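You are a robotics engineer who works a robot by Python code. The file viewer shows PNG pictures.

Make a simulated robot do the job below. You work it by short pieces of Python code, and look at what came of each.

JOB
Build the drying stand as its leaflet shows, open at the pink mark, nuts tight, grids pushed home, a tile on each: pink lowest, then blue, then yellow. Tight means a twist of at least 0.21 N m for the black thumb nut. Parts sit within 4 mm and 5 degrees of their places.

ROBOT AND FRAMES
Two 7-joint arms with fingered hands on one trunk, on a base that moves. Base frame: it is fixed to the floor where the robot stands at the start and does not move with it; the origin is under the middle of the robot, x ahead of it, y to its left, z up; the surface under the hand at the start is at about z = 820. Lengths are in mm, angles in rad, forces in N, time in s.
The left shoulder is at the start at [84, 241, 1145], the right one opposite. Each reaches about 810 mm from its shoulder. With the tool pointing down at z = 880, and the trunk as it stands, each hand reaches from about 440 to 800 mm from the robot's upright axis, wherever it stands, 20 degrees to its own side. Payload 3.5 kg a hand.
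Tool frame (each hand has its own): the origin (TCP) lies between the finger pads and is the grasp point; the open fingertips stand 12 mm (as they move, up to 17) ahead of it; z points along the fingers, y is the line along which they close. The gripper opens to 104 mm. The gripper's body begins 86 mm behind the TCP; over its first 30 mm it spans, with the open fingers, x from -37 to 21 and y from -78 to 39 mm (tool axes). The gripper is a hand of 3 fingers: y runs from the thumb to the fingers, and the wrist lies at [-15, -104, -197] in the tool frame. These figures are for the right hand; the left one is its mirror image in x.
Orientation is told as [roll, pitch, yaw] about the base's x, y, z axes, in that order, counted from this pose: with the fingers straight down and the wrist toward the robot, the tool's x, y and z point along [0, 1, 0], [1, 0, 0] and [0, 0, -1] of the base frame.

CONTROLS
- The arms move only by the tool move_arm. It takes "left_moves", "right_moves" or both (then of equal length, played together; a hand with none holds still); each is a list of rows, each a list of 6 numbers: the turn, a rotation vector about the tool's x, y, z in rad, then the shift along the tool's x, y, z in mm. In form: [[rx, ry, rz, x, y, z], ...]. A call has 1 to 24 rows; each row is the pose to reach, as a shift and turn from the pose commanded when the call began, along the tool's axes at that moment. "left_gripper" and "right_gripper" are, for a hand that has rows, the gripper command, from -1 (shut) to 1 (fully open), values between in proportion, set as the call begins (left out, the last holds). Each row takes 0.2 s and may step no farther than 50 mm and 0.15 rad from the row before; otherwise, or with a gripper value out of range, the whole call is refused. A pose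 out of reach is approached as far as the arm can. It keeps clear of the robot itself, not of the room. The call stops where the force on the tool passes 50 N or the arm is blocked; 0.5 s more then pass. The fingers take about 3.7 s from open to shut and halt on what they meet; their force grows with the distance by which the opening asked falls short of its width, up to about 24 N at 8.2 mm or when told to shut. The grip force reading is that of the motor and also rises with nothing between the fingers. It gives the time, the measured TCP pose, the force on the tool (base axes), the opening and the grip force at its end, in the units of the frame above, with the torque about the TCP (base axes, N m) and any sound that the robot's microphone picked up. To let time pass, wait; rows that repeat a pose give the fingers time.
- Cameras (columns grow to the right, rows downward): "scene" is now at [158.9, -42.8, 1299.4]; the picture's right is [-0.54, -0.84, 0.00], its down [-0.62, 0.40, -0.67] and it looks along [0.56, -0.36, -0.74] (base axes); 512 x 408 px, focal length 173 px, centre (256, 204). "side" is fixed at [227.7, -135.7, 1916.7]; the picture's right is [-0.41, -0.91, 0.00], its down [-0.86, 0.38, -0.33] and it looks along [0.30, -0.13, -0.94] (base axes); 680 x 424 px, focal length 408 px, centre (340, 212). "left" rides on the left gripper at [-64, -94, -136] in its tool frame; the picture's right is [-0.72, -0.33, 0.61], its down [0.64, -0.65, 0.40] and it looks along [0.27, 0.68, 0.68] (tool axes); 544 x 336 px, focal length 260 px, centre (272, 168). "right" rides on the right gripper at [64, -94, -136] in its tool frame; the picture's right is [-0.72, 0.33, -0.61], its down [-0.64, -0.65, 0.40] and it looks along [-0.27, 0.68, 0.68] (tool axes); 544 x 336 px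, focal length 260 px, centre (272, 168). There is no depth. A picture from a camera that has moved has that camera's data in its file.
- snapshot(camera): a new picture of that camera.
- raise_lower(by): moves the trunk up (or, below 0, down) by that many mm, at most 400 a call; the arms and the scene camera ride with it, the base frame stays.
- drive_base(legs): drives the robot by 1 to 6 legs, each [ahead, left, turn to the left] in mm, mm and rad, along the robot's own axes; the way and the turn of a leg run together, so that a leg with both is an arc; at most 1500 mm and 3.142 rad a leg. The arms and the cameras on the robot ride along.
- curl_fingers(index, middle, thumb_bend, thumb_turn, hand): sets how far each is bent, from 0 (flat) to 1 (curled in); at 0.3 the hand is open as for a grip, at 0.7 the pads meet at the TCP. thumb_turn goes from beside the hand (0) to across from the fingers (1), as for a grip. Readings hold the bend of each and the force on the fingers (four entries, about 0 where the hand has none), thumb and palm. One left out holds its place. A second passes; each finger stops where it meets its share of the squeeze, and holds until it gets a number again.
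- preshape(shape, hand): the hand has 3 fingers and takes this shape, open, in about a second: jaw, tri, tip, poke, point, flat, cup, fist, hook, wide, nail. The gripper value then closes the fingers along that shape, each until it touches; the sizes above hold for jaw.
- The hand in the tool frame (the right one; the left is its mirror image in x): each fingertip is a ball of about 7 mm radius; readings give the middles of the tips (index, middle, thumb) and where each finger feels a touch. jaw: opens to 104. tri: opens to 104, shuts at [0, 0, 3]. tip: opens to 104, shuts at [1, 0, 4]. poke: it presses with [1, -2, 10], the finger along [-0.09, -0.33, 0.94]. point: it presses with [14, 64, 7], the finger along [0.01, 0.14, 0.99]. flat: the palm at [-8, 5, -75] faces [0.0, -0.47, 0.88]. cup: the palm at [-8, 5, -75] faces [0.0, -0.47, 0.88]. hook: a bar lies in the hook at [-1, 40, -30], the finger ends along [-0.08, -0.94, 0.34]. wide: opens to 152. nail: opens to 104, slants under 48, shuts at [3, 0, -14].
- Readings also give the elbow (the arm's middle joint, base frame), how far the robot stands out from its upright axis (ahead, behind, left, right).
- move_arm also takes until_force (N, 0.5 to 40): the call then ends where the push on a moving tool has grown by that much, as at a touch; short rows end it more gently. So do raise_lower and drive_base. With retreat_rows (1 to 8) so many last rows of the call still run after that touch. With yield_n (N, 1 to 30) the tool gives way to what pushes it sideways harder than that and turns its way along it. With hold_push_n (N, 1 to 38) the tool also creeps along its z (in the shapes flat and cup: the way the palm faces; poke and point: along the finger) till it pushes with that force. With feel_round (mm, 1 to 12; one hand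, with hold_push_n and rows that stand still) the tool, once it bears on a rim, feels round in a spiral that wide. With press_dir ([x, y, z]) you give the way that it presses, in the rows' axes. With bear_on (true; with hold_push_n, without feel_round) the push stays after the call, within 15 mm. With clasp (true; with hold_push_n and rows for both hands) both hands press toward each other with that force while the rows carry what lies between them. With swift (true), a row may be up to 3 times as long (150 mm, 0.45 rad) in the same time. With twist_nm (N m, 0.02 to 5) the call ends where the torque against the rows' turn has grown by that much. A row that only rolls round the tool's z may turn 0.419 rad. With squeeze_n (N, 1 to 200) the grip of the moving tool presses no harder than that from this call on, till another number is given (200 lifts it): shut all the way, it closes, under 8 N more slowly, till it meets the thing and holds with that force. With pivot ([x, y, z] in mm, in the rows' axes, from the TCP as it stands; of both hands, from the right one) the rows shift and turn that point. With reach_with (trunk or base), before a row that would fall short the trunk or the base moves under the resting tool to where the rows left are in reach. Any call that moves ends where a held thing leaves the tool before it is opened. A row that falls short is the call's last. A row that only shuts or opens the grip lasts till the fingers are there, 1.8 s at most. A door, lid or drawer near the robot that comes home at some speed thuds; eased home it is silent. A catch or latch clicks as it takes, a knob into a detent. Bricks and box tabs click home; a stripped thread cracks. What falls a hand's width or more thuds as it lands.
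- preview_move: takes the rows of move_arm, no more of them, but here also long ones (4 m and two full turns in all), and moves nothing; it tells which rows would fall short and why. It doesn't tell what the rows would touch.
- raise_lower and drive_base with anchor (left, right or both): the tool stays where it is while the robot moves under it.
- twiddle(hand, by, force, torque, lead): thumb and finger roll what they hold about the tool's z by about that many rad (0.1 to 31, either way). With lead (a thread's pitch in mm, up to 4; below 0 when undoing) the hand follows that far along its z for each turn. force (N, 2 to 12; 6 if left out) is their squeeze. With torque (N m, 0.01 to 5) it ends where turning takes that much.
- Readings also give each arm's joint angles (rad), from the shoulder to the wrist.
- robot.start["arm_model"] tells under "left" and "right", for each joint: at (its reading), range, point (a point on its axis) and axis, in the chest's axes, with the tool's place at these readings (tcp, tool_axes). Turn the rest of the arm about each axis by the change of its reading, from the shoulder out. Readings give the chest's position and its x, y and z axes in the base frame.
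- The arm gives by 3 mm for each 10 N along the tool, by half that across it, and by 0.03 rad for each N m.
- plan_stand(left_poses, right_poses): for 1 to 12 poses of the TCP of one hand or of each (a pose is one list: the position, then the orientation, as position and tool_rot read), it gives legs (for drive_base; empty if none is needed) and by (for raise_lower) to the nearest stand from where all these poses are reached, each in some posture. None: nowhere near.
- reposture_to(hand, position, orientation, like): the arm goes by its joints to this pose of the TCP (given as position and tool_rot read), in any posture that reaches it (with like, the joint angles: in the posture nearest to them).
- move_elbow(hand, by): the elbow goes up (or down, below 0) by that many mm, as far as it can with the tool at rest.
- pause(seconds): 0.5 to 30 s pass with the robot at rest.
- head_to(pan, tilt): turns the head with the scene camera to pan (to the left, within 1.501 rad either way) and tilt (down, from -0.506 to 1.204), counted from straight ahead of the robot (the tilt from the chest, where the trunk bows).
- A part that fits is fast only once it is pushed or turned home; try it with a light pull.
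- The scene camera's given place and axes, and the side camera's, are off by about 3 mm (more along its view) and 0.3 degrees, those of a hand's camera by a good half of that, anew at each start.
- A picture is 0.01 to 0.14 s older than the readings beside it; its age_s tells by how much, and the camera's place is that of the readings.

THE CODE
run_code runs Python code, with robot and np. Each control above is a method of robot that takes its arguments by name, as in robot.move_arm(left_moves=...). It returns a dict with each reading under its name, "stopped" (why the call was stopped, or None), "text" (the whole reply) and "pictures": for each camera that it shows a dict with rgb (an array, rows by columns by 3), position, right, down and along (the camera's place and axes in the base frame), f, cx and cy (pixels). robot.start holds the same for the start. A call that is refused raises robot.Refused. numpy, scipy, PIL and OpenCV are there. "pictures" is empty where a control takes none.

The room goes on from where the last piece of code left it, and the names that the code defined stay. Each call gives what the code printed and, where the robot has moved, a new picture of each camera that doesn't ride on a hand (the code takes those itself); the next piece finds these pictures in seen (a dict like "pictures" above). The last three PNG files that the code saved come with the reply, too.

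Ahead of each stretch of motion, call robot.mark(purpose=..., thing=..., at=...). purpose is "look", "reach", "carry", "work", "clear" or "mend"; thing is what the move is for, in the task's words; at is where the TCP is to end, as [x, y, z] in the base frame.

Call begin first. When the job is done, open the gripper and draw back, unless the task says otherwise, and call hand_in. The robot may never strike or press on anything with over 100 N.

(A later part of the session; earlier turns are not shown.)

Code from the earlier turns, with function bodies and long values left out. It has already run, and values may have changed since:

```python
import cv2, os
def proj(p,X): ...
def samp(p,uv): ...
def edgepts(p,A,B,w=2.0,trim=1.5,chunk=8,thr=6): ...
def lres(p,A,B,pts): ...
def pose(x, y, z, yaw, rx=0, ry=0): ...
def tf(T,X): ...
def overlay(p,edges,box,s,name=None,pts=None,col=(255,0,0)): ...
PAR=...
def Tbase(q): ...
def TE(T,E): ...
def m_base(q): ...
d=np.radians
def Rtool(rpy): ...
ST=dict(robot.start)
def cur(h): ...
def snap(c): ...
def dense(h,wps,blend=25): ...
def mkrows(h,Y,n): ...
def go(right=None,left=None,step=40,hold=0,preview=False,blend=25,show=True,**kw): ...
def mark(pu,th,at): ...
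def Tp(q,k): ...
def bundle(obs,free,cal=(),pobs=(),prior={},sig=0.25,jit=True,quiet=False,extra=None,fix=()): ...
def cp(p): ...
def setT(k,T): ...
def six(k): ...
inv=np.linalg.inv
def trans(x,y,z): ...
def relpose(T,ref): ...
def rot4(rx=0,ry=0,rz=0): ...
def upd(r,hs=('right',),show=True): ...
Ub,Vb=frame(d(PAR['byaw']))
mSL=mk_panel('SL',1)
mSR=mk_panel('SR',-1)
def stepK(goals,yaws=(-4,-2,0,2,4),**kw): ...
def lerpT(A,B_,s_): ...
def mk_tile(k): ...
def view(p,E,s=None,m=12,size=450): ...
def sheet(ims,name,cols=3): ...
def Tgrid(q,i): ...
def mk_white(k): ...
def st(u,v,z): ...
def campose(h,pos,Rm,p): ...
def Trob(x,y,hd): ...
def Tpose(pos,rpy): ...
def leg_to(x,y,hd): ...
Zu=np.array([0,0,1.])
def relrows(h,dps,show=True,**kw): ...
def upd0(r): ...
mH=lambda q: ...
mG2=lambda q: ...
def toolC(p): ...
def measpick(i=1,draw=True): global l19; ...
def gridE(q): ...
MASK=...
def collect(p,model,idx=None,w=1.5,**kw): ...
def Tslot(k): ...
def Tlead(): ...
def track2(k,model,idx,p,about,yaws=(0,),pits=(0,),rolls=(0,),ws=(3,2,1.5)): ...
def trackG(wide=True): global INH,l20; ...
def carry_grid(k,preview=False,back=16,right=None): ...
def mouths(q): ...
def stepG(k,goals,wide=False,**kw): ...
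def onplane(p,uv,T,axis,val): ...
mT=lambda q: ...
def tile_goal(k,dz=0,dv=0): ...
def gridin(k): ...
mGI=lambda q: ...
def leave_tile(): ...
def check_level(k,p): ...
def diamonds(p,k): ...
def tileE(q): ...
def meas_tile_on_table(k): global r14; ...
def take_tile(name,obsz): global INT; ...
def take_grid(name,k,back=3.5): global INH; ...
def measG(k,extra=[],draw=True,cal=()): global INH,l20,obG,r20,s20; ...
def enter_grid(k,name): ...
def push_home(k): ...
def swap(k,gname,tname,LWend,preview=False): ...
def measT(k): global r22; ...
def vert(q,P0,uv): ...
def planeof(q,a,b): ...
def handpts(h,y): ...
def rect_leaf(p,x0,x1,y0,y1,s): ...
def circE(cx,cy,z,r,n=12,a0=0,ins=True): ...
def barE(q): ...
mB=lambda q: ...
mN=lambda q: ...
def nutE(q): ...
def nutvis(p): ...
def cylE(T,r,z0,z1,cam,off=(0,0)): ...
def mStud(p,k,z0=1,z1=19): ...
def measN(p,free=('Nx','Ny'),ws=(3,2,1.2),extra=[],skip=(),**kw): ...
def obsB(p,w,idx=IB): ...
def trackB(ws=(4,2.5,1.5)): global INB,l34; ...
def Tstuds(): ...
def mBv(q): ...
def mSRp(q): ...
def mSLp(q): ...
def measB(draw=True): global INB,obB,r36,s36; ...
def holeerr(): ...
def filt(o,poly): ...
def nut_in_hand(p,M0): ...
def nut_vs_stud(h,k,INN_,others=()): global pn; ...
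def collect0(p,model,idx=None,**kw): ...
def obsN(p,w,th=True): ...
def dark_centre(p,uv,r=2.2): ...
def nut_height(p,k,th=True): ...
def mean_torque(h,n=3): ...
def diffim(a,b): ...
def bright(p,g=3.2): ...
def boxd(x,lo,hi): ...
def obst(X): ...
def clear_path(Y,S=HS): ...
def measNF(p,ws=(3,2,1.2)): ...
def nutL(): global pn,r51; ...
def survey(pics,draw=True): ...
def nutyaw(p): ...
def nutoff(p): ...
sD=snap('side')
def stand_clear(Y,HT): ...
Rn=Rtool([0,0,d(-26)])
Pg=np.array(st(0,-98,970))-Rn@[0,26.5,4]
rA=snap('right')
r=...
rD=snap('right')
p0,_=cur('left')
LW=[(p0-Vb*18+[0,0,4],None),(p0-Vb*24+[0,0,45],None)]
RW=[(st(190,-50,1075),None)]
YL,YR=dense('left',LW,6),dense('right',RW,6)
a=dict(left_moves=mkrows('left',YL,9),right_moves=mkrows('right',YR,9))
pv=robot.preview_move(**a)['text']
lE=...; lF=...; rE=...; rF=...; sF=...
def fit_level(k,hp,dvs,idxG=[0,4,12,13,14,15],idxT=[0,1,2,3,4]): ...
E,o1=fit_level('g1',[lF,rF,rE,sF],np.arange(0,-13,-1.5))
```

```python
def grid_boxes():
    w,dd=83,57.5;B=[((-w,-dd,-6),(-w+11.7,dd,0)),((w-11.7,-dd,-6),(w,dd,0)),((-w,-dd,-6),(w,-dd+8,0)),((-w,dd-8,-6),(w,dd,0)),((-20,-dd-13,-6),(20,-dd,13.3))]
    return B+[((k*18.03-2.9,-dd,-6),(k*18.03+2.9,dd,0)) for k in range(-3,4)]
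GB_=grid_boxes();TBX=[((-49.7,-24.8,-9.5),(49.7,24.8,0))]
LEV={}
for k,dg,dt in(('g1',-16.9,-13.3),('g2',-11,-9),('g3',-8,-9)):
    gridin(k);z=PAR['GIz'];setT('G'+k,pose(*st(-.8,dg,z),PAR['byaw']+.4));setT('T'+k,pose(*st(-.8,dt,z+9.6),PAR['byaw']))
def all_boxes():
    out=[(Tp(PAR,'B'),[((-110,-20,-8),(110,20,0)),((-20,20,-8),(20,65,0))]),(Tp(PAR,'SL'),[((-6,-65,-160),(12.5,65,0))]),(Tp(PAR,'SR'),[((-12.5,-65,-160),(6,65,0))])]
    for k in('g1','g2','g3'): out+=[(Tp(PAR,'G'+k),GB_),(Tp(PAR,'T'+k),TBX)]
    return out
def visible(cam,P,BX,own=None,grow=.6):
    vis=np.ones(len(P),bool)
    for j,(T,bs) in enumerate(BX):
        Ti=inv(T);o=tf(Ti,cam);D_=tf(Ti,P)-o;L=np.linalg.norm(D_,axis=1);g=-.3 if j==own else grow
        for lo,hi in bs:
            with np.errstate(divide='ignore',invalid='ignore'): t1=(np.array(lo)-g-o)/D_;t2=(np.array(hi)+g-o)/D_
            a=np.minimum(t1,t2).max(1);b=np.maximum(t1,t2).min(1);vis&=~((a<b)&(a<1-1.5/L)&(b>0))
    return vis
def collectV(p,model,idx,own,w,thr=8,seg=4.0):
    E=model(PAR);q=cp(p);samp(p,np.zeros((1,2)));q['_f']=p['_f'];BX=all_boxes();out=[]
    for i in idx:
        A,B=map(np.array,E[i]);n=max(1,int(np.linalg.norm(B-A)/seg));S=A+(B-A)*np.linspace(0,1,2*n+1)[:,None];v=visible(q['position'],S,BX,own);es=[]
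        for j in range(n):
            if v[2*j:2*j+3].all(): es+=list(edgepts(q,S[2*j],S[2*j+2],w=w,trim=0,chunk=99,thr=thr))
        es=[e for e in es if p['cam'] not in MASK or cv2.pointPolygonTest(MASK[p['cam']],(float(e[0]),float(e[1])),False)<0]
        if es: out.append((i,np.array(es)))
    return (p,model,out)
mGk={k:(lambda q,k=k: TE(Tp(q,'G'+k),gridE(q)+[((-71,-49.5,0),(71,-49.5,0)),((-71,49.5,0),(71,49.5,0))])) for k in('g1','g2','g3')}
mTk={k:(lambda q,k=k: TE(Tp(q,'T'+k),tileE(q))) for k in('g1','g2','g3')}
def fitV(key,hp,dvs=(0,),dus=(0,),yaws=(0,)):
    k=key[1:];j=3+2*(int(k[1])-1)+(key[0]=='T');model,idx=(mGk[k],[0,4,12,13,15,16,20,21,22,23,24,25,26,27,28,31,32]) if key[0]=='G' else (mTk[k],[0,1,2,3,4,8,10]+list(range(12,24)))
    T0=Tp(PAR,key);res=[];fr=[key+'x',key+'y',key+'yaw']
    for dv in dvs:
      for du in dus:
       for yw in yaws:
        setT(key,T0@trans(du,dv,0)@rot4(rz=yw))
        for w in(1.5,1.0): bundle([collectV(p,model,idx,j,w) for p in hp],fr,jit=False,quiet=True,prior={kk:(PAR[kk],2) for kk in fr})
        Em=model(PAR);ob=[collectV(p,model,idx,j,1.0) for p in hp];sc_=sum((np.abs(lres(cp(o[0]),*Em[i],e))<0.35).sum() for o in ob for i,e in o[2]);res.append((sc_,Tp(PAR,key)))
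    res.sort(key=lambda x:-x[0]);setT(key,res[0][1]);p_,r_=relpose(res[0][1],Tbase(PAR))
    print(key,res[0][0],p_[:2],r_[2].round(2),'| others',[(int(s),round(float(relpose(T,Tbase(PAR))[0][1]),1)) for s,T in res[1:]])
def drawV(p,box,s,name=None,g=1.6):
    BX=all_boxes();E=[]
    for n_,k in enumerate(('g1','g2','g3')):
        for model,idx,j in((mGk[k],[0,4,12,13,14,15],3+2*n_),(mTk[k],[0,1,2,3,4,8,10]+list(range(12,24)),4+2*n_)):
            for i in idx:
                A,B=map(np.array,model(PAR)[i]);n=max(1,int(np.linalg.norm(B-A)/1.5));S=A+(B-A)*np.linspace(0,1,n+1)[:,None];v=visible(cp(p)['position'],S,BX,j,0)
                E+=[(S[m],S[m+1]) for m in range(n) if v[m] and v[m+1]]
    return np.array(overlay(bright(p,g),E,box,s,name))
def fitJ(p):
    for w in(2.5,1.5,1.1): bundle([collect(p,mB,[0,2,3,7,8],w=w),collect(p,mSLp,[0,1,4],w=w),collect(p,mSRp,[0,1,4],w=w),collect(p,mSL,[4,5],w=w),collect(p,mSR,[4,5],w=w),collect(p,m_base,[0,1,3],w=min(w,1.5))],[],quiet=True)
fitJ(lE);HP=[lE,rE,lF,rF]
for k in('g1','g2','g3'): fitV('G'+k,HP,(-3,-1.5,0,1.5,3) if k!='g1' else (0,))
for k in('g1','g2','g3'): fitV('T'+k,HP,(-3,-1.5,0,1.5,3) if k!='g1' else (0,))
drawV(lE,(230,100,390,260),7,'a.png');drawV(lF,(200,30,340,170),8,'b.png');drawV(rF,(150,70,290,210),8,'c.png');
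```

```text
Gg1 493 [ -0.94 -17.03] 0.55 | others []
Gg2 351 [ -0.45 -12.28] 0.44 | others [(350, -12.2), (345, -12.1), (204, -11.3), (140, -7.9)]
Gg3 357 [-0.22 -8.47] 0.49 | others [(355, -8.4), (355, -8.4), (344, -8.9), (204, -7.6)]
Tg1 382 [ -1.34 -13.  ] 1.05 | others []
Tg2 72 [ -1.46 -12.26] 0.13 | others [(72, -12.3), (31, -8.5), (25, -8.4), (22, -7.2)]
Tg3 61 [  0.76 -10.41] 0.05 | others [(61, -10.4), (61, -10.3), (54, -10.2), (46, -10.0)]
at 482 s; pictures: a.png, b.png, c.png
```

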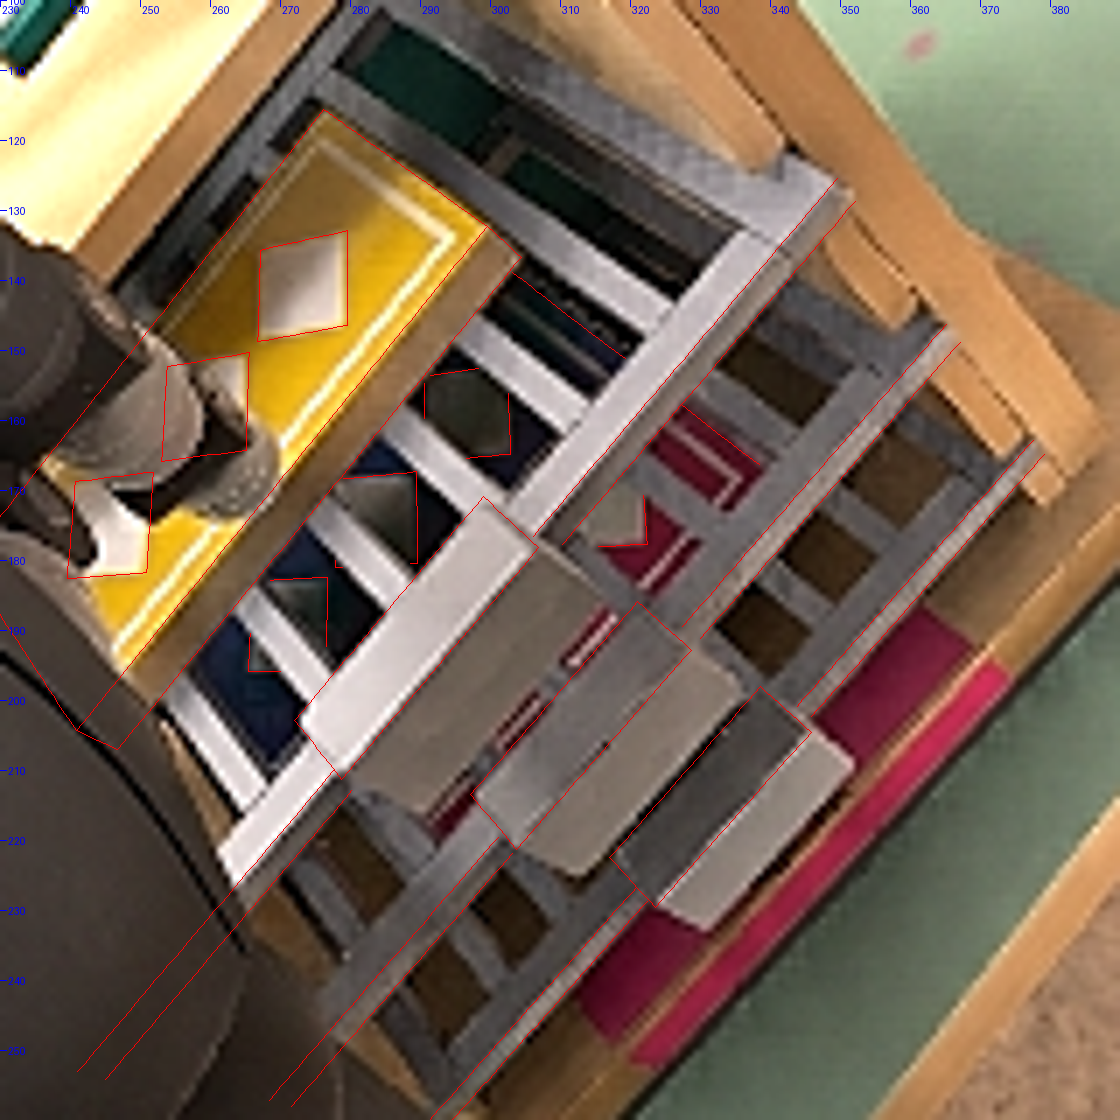

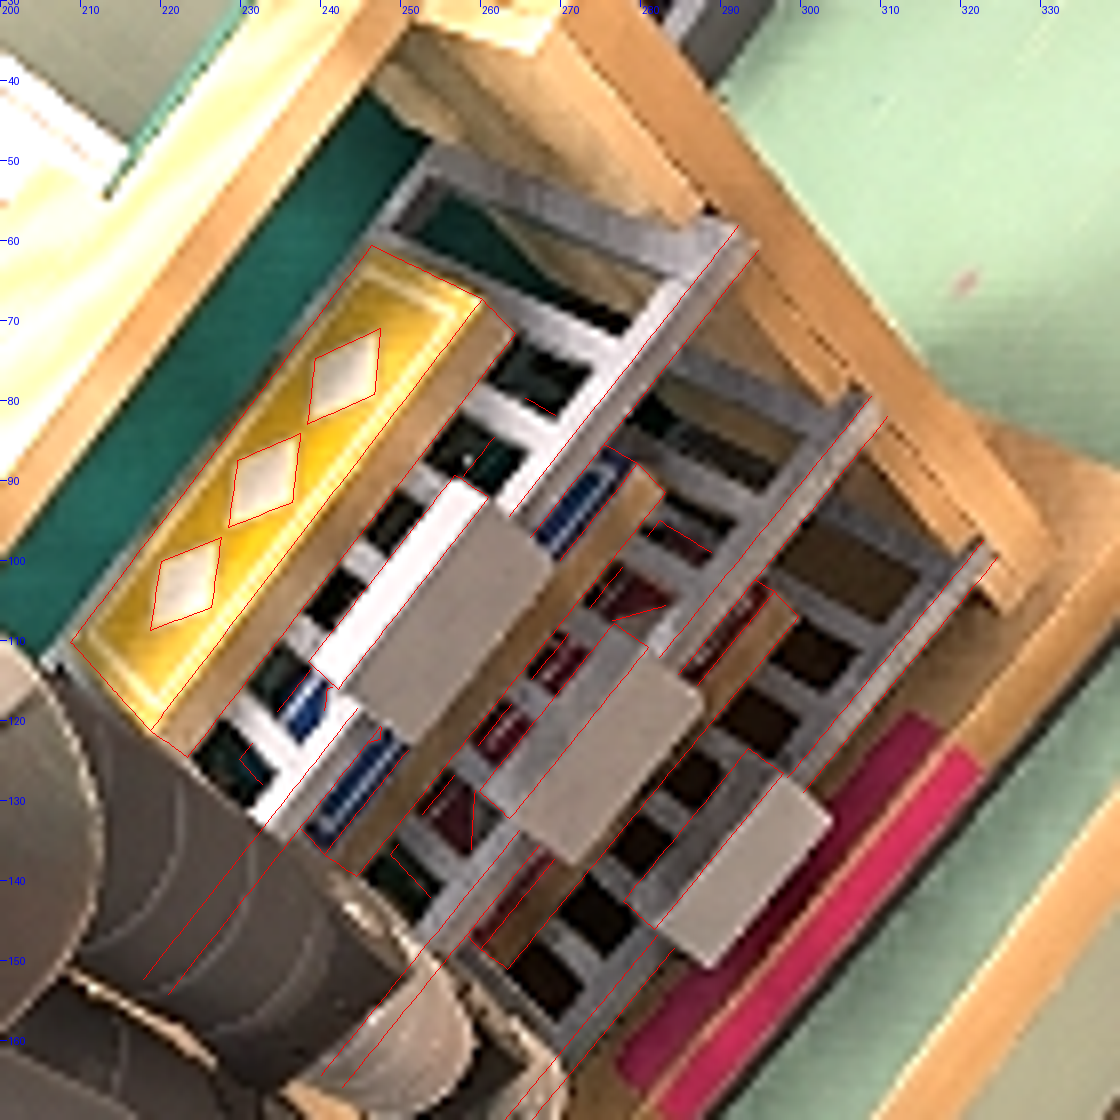

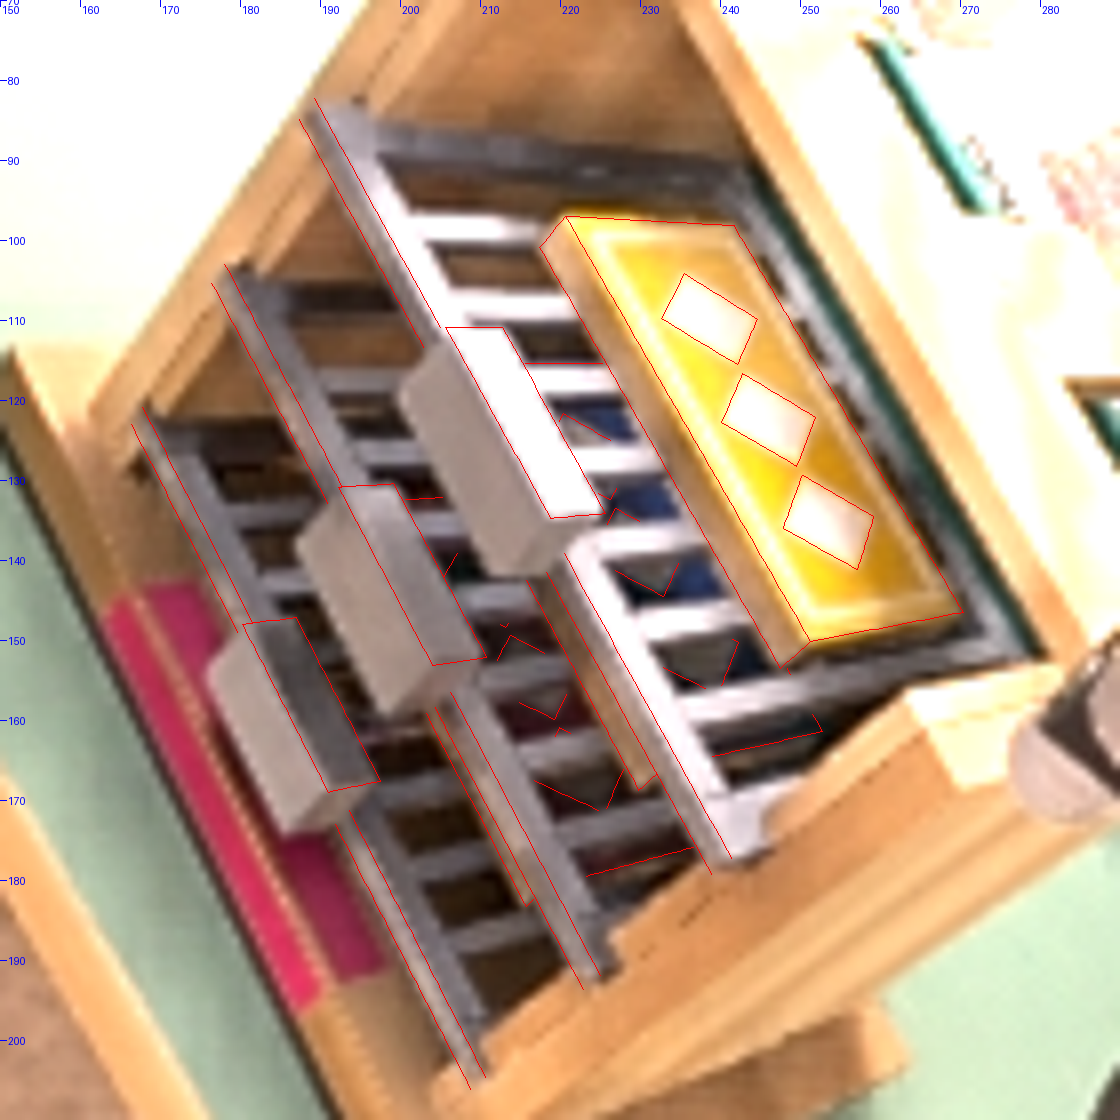

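```python
Tb=Tbase(PAR);Ub,Vb=Tb[:3,0],Tb[:3,1];gw_=lambda mm: mm/76-1
Rm=Rtool([0,-d(3),d(PAR['byaw']+.5)]);TG=Tp(PAR,'Gg1')
tipT=np.array([2.3,63.5,2]);P1=tf(TG,[0,-57.5+7.5+6,9.4])-Rm@tipT
p0,_=cur('left');LW=[(P1+[0,0,24]-Vb*25,Rm),(P1+[0,0,20],None)]
pv=robot.preview_move(left_moves=mkrows('left',dense('left',LW+[(P1,None),(P1-Vb*75,None),(P1+Vb*25+[0,0,20],None)],5),24))['text'];print(pv.split('\n')[0])
if pv.startswith('every'):
    mark('mend','top grid',P1)
    upd(robot.preshape(shape='wide',hand='left'),('left',))
    go(left=LW,blend=10,step=16,left_gripper=gw_(112));print(ST['left_fingertips'])
    lG=snap('left');rG=snap('right');fitJ(lG);fitJ(rG)
    def tips(p): return tf(toolC(p),np.array(ST['left_fingertips']))
    print(tf(inv(TG),tips(lG)))
    overlay(cp(lG),[],(150,50,430,330),3.6,'a.png',pts=proj(cp(lG),tips(lG)));overlay(cp(rG),[],(100,20,300,220),5,'b.png',pts=proj(cp(rG),tips(lG)))
```

```text
every row is in reach
t 483.3 stopped: None {}
left [161.3, -178.7, 1018.3] [  0.     0.   -25.67] F [-0.1, 0.0, 0.0] T [-0.01, 0.0, 0.01] gap 150.7 grip 0.0 ff [0.0, 0.0, 0.0, 0.1, 0.1, 0.0] q [ 2.16  0.02 -1.6   2.09  1.36 -1.68  2.1 ]
t 486.3 stopped: None {}
left [307.0, -262.2, 986.4] [  0.11  -2.98 -13.81] F [-0.2, 0.7, -0.5] T [0.01, 0.02, 0.0] gap 113.4 grip 0.0 ff [0.0, 0.0, 0.0, 0.1, 0.0, 0.0] q [ 1.95 -0.02 -1.69  1.51  1.1  -1.61  1.79]
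[[-6.3, 62.5, 0.7], [10.9, 62.6, 1.6], [-0.1, -63.4, -1.2]]
[[   8.1   -46.08   31.14]
 [  -9.1   -45.81   30.29]
 [   1.02 -171.87   26.85]]
at 486 s; pictures: scene, side, a.png, b.png
```

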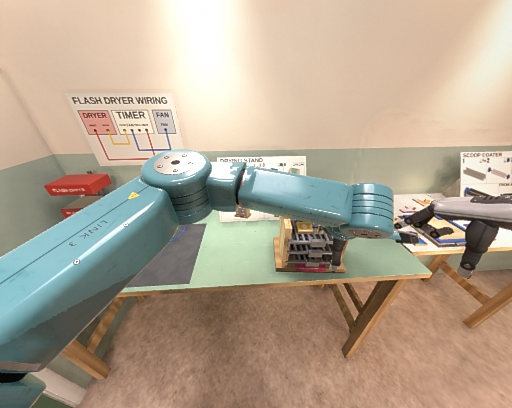

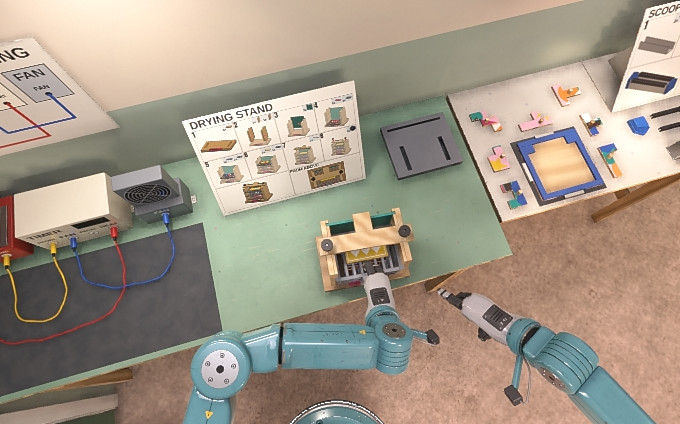

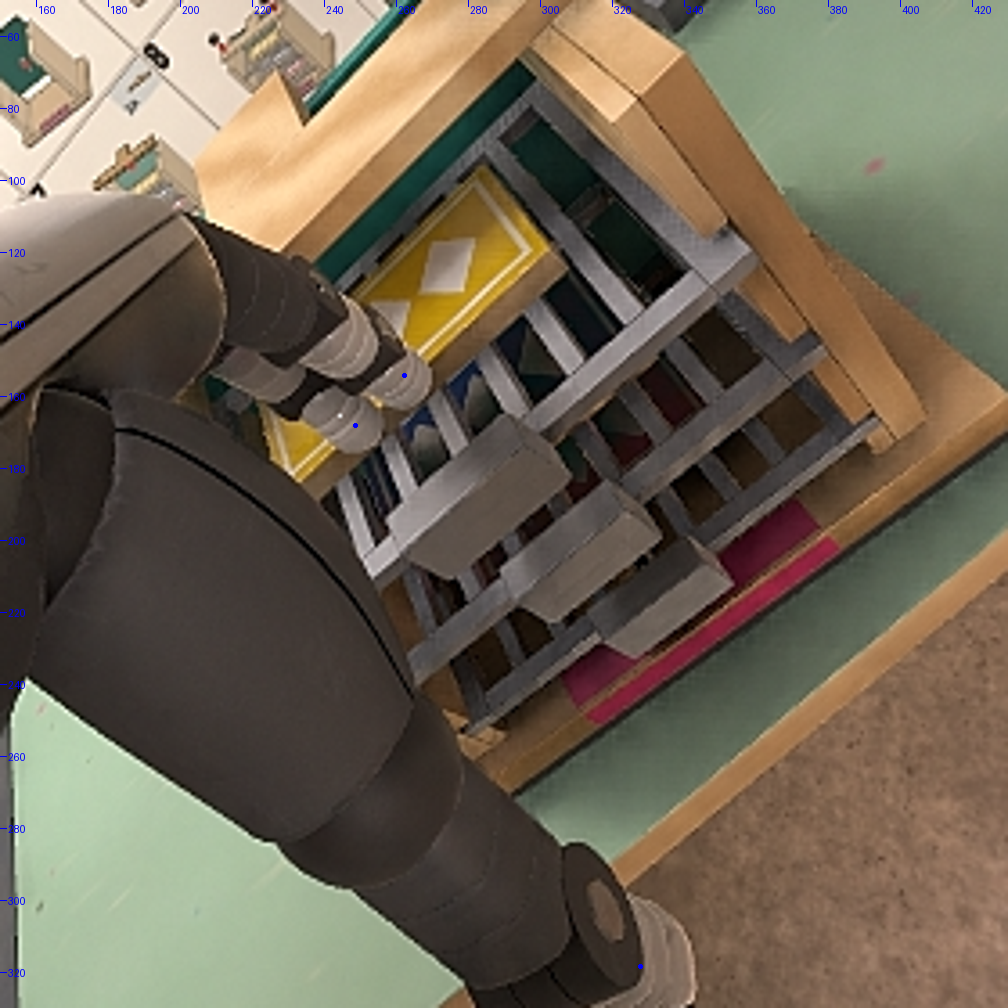

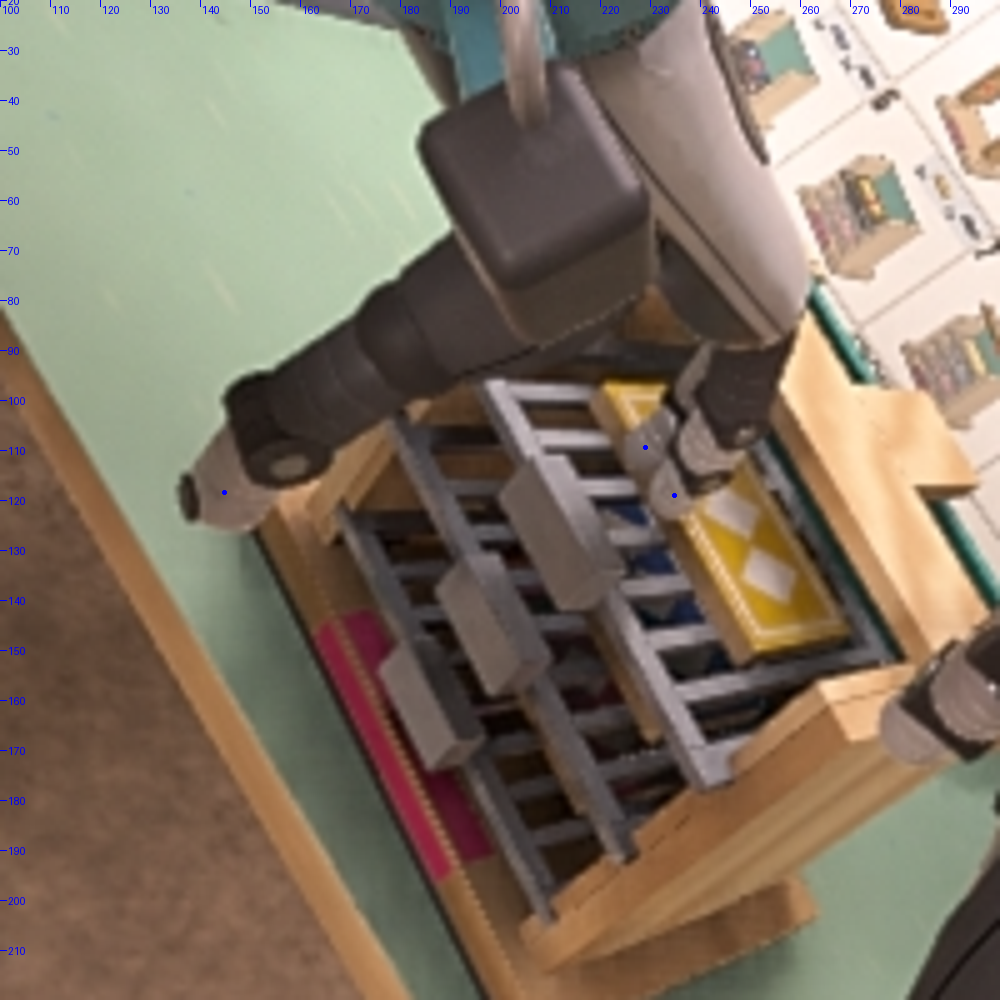

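```python
p0,_=cur('left');mark('mend','top grid',p0-Vb*70-Zu*22)
W=[(.6,-6),(1,-13),(1,-19),(-1,-21),(-4,-21),(-8,-21),(-15,-21),(-25,-21),(-35,-21),(-45,-21),(-55,-21.5),(-63,-22),(-68,-22.3),(-70,-22.3)]
r=relrows('left',[Ub*.4+Vb*v+Zu*z for v,z in W],until_force=3)
lG=snap('left');rG=snap('right');sG=snap('side');fitJ(lG)
rG['J']=np.zeros(6)
for w in(2.5,1.5,1.1): bundle([collect(rG,mSRp,[0,1,4],w=w),collect(rG,mSR,[4],w=w),collect(rG,m_base,[0,1],w=min(w,1.5)),collect(rG,mB,[2,5,7],w=w)],[],quiet=True)
tp=tf(inv(Tb),tips(lG));print(tp);dv=(tp[:2,1].mean()+50)-relpose(Tp(PAR,'Gg1'),Tb)[0][1]
for key in('Gg1','Tg1'): setT(key,Tp(PAR,key)@trans(0,dv,0))
def fit6(key,hp,ws=(3,2,1.2)):
    j=3+(key[0]=='T');model,idx=(mGk['g1'],[0,1,4,12,13,15,16,20,21,22,23,24,25,26,27,28,31]) if key[0]=='G' else (mTk['g1'],[0,1,2,3,4,8,10]+list(range(12,24)))
    for w in ws: bundle([collectV(p,model,idx,j,w if p['cam']!='side' else min(w,1.3)) for p in hp],six(key),jit=False,quiet=True,prior={kk:(PAR[kk],1.5) for kk in six(key)})
    print(key,*relpose(Tp(PAR,key),Tb))
fit6('Gg1',[lG,rG,sG]);fit6('Tg1',[lG,rG,sG]);print('tile on grid',*relpose(Tp(PAR,'Tg1'),Tp(PAR,'Gg1')))
drawV(lG,(180,20,400,240),4.5,'a.png',1.3);drawV(rG,(100,50,290,240),5,'b.png',1.1);
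```

```text
t 490.8 stopped: None {'left_touch': [[-5.7, 57.3, -1.7], [11.7, 58.1, 2.3], None]}
left [240.7, -248.0, 963.4] [  0.    -2.98 -13.69] F [1.1, -0.5, 0.1] T [-0.01, -0.01, 0.01] gap 112.3 grip 0.1 ff [0.8, 0.6, 0.0, 0.0, 0.0, 0.0] q [ 1.87 -0.07 -1.64  1.7   1.04 -1.78  1.98]
[[   8.03 -130.87  125.85]
 [  -9.17 -130.69  123.38]
 [   2.51 -258.49  120.8 ]]
Gg1 [ -0.72 -78.5  115.21] [ 1.87  0.18 -0.92]
Tg1 [ -1.   -74.18 125.7 ] [ 2.85  0.44 -0.27]
tile on grid [-0.38  4.65 10.34] [0.97 0.28 0.65]
at 491 s; pictures: scene, side, a.png, b.png
```

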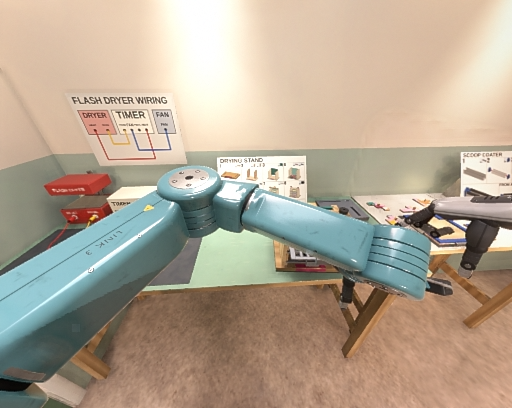

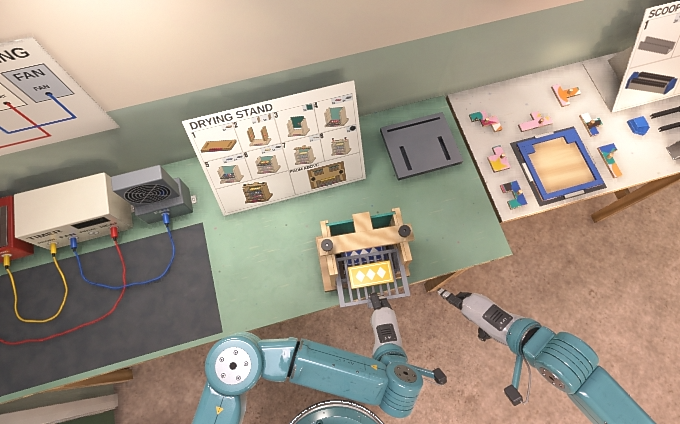

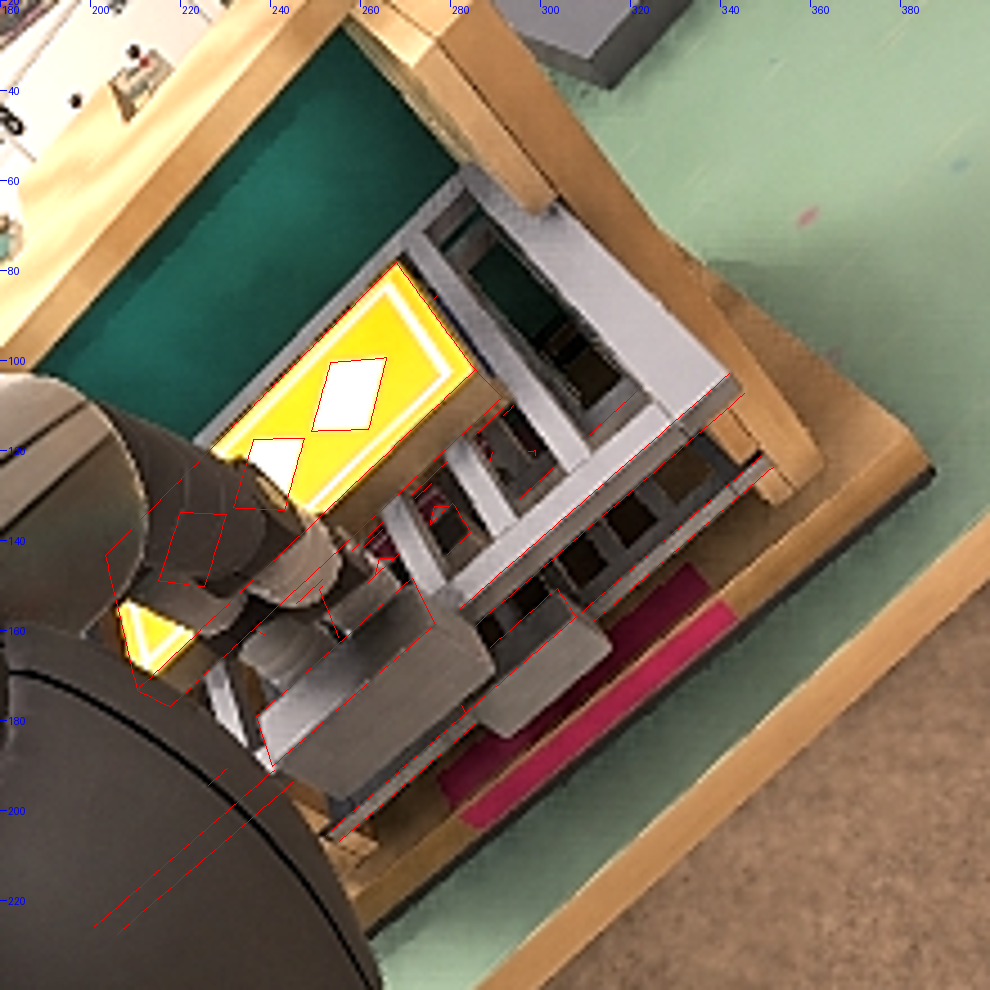

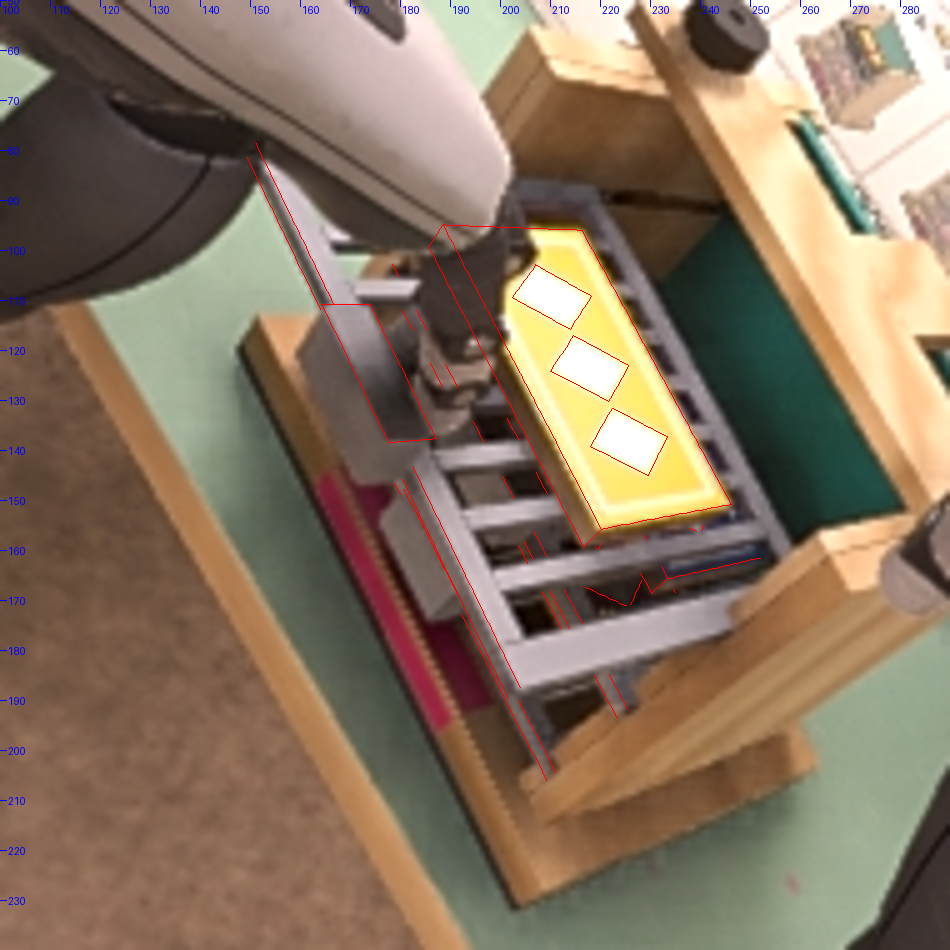

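```python
p0,_=cur('left');f0=tp[:2].mean(0);dvv=-44-f0[1];mark('mend','yellow tile',p0+Vb*dvv)
W=[(-3,0),(-6,-.2),(-6,-.2),(-3,1.5),(0,8),(6,17),(22,21),(45,21),(dvv-18,20),(dvv-5,18),(dvv,16)]
r=relrows('left',[Vb*v+Zu*z for v,z in W])
def look(dv=0):
    global lG,rG,sG
    lG=snap('left');rG=snap('right');sG=snap('side');fitJ(lG)
    for w in(2.5,1.5,1.1): bundle([collect(rG,mSRp,[0,1,4],w=w),collect(rG,mSR,[4],w=w),collect(rG,m_base,[0,1],w=min(w,1.5)),collect(rG,mB,[2,5,7],w=w)],[],quiet=True)
    for key in('Gg1','Tg1'): T_=Tp(PAR,key);T_[:3,3]+=Vb*dv;setT(key,T_)
look(-5.5)
fit6('Gg1',[lG,rG,sG]);fit6('Tg1',[lG,rG,sG]);print('tile on grid',*relpose(Tp(PAR,'Tg1'),Tp(PAR,'Gg1')))
print('tips in grid',tf(inv(Tp(PAR,'Gg1')),tips(lG)),tf(inv(Tb),tips(lG)))
drawV(lG,(200,80,440,320),4.2,'a.png',1.3);drawV(rG,(100,50,290,240),5,'b.png',1.1);
```

```text
t 493.6 stopped: None {}
left [323.4, -268.5, 979.7] [  0.17  -2.86 -13.69] F [0.4, -0.3, -0.4] T [0.0, 0.01, 0.0] gap 113.6 grip 0.1 ff [0.0, 0.0, 0.2, 0.0, 0.0, 0.1] q [ 1.88 -0.01 -1.64  1.45  1.02 -1.62  1.72]
Gg1 [ -1.19 -84.66 114.5 ] [ 2.2  -0.17 -1.51]
Tg1 [ -1.46 -80.64 125.34] [ 3.2   0.73 -0.67]
tile on grid [-0.35  4.43 10.68] [0.98 0.93 0.82]
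tips in grid [[  9.02  39.69  25.31]
 [ -8.51  40.29  23.21]
 [  6.61 -86.24  25.08]] [[   8.79  -46.22  141.34]
 [  -8.72  -45.08  139.22]
 [   3.07 -171.95  136.27]]
at 494 s; pictures: scene, side, a.png, b.png
```

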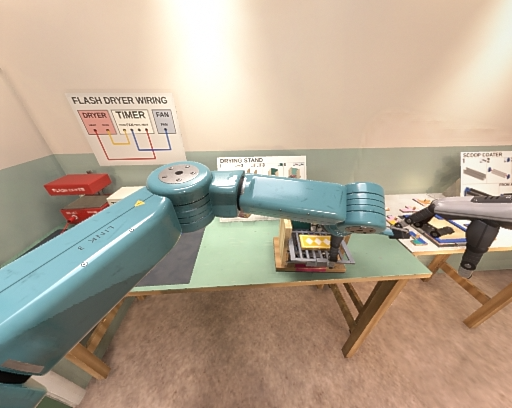

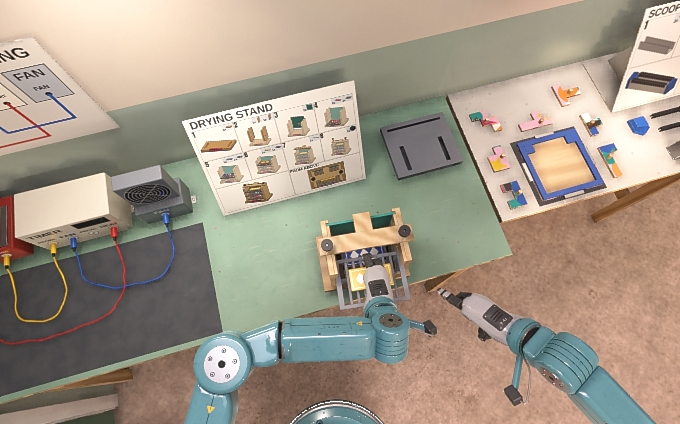

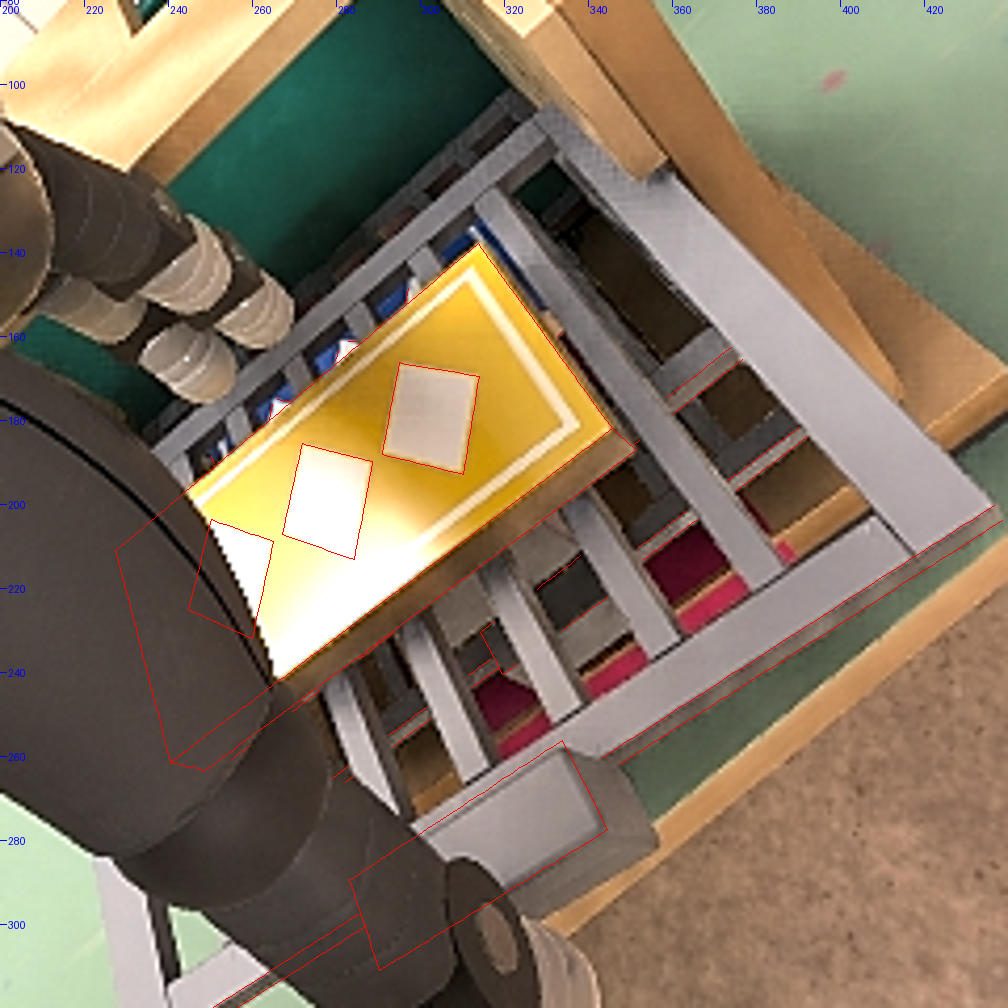

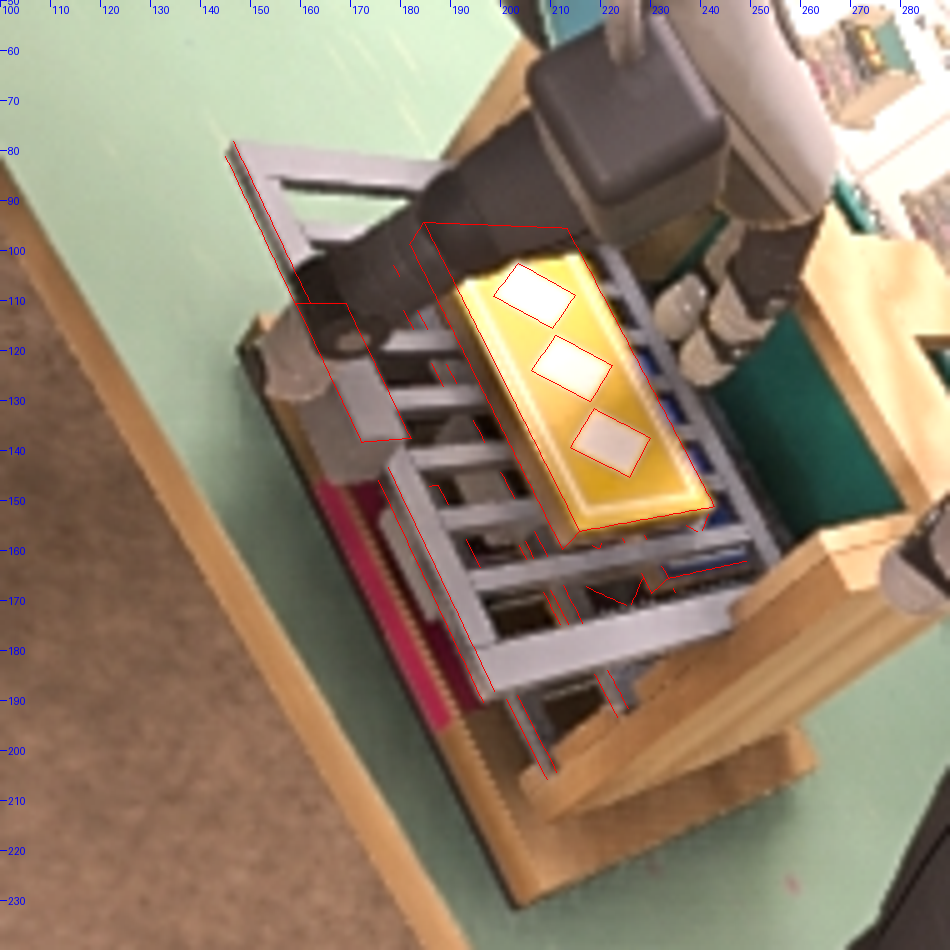

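```python
import inspect
look()
fit6('Gg1',[lG,rG,sG]);fit6('Tg1',[lG,rG,sG])
print(relpose(Tp(PAR,'Tg1'),Tp(PAR,'Gg1')))
print(tf(inv(Tp(PAR,'Gg1')),tips(lG)))
from PIL import Image
for p,n in((lG,'a'),(rG,'b')):
    Image.fromarray(bright(p,1.4)['rgb']).resize((1088,672),Image.LANCZOS).save(f'{n}.png')
Image.fromarray(sG['rgb']).resize((1360,848),Image.LANCZOS).save('c.png')
print({k:PAR[k] for k in PAR if k[0] in 'gt' and len(k)<5})
```

```text
Gg1 [ -1.2  -84.7  114.42] [ 2.06 -0.25 -1.54]
Tg1 [ -1.46 -80.63 125.33] [ 3.22  0.72 -0.68]
(array([-0.33,  4.45, 10.76]), array([1.15, 1.01, 0.84]))
[[  9.05  39.67  25.48]
 [ -8.49  40.27  23.41]
 [  6.7  -86.26  24.94]]
{'tx': 594.0605069386004, 'ty': -66.4581480845646, 'tz': 828.1815729156536, 'tyaw': -12.330322827509315, 'tl': 220, 'tw': 40, 'gx': 458.3803742655976, 'gy': -93.97757768696097, 'gz': 837.3725621640134, 'gyaw': -98.24665533831035, 'gw': 165.93877609681607, 'gd': 115.05018415621883, 'tiz': 830, 'til': 99.32112726689316, 'tiw': 49.47579517412349, 'g1': 45.69214847870223, 'g2': 93.77246299219213, 'g3': 142.03169842098106, 'gh': 7.197164444106256, 'tn': 13, 'tnl': 80, 'tit': 9.50305483587283, 'gt': 6, 'gs': 17.998113889333176, 'tg': 65}
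at 494 s; pictures: a.png, b.png, c.png
```

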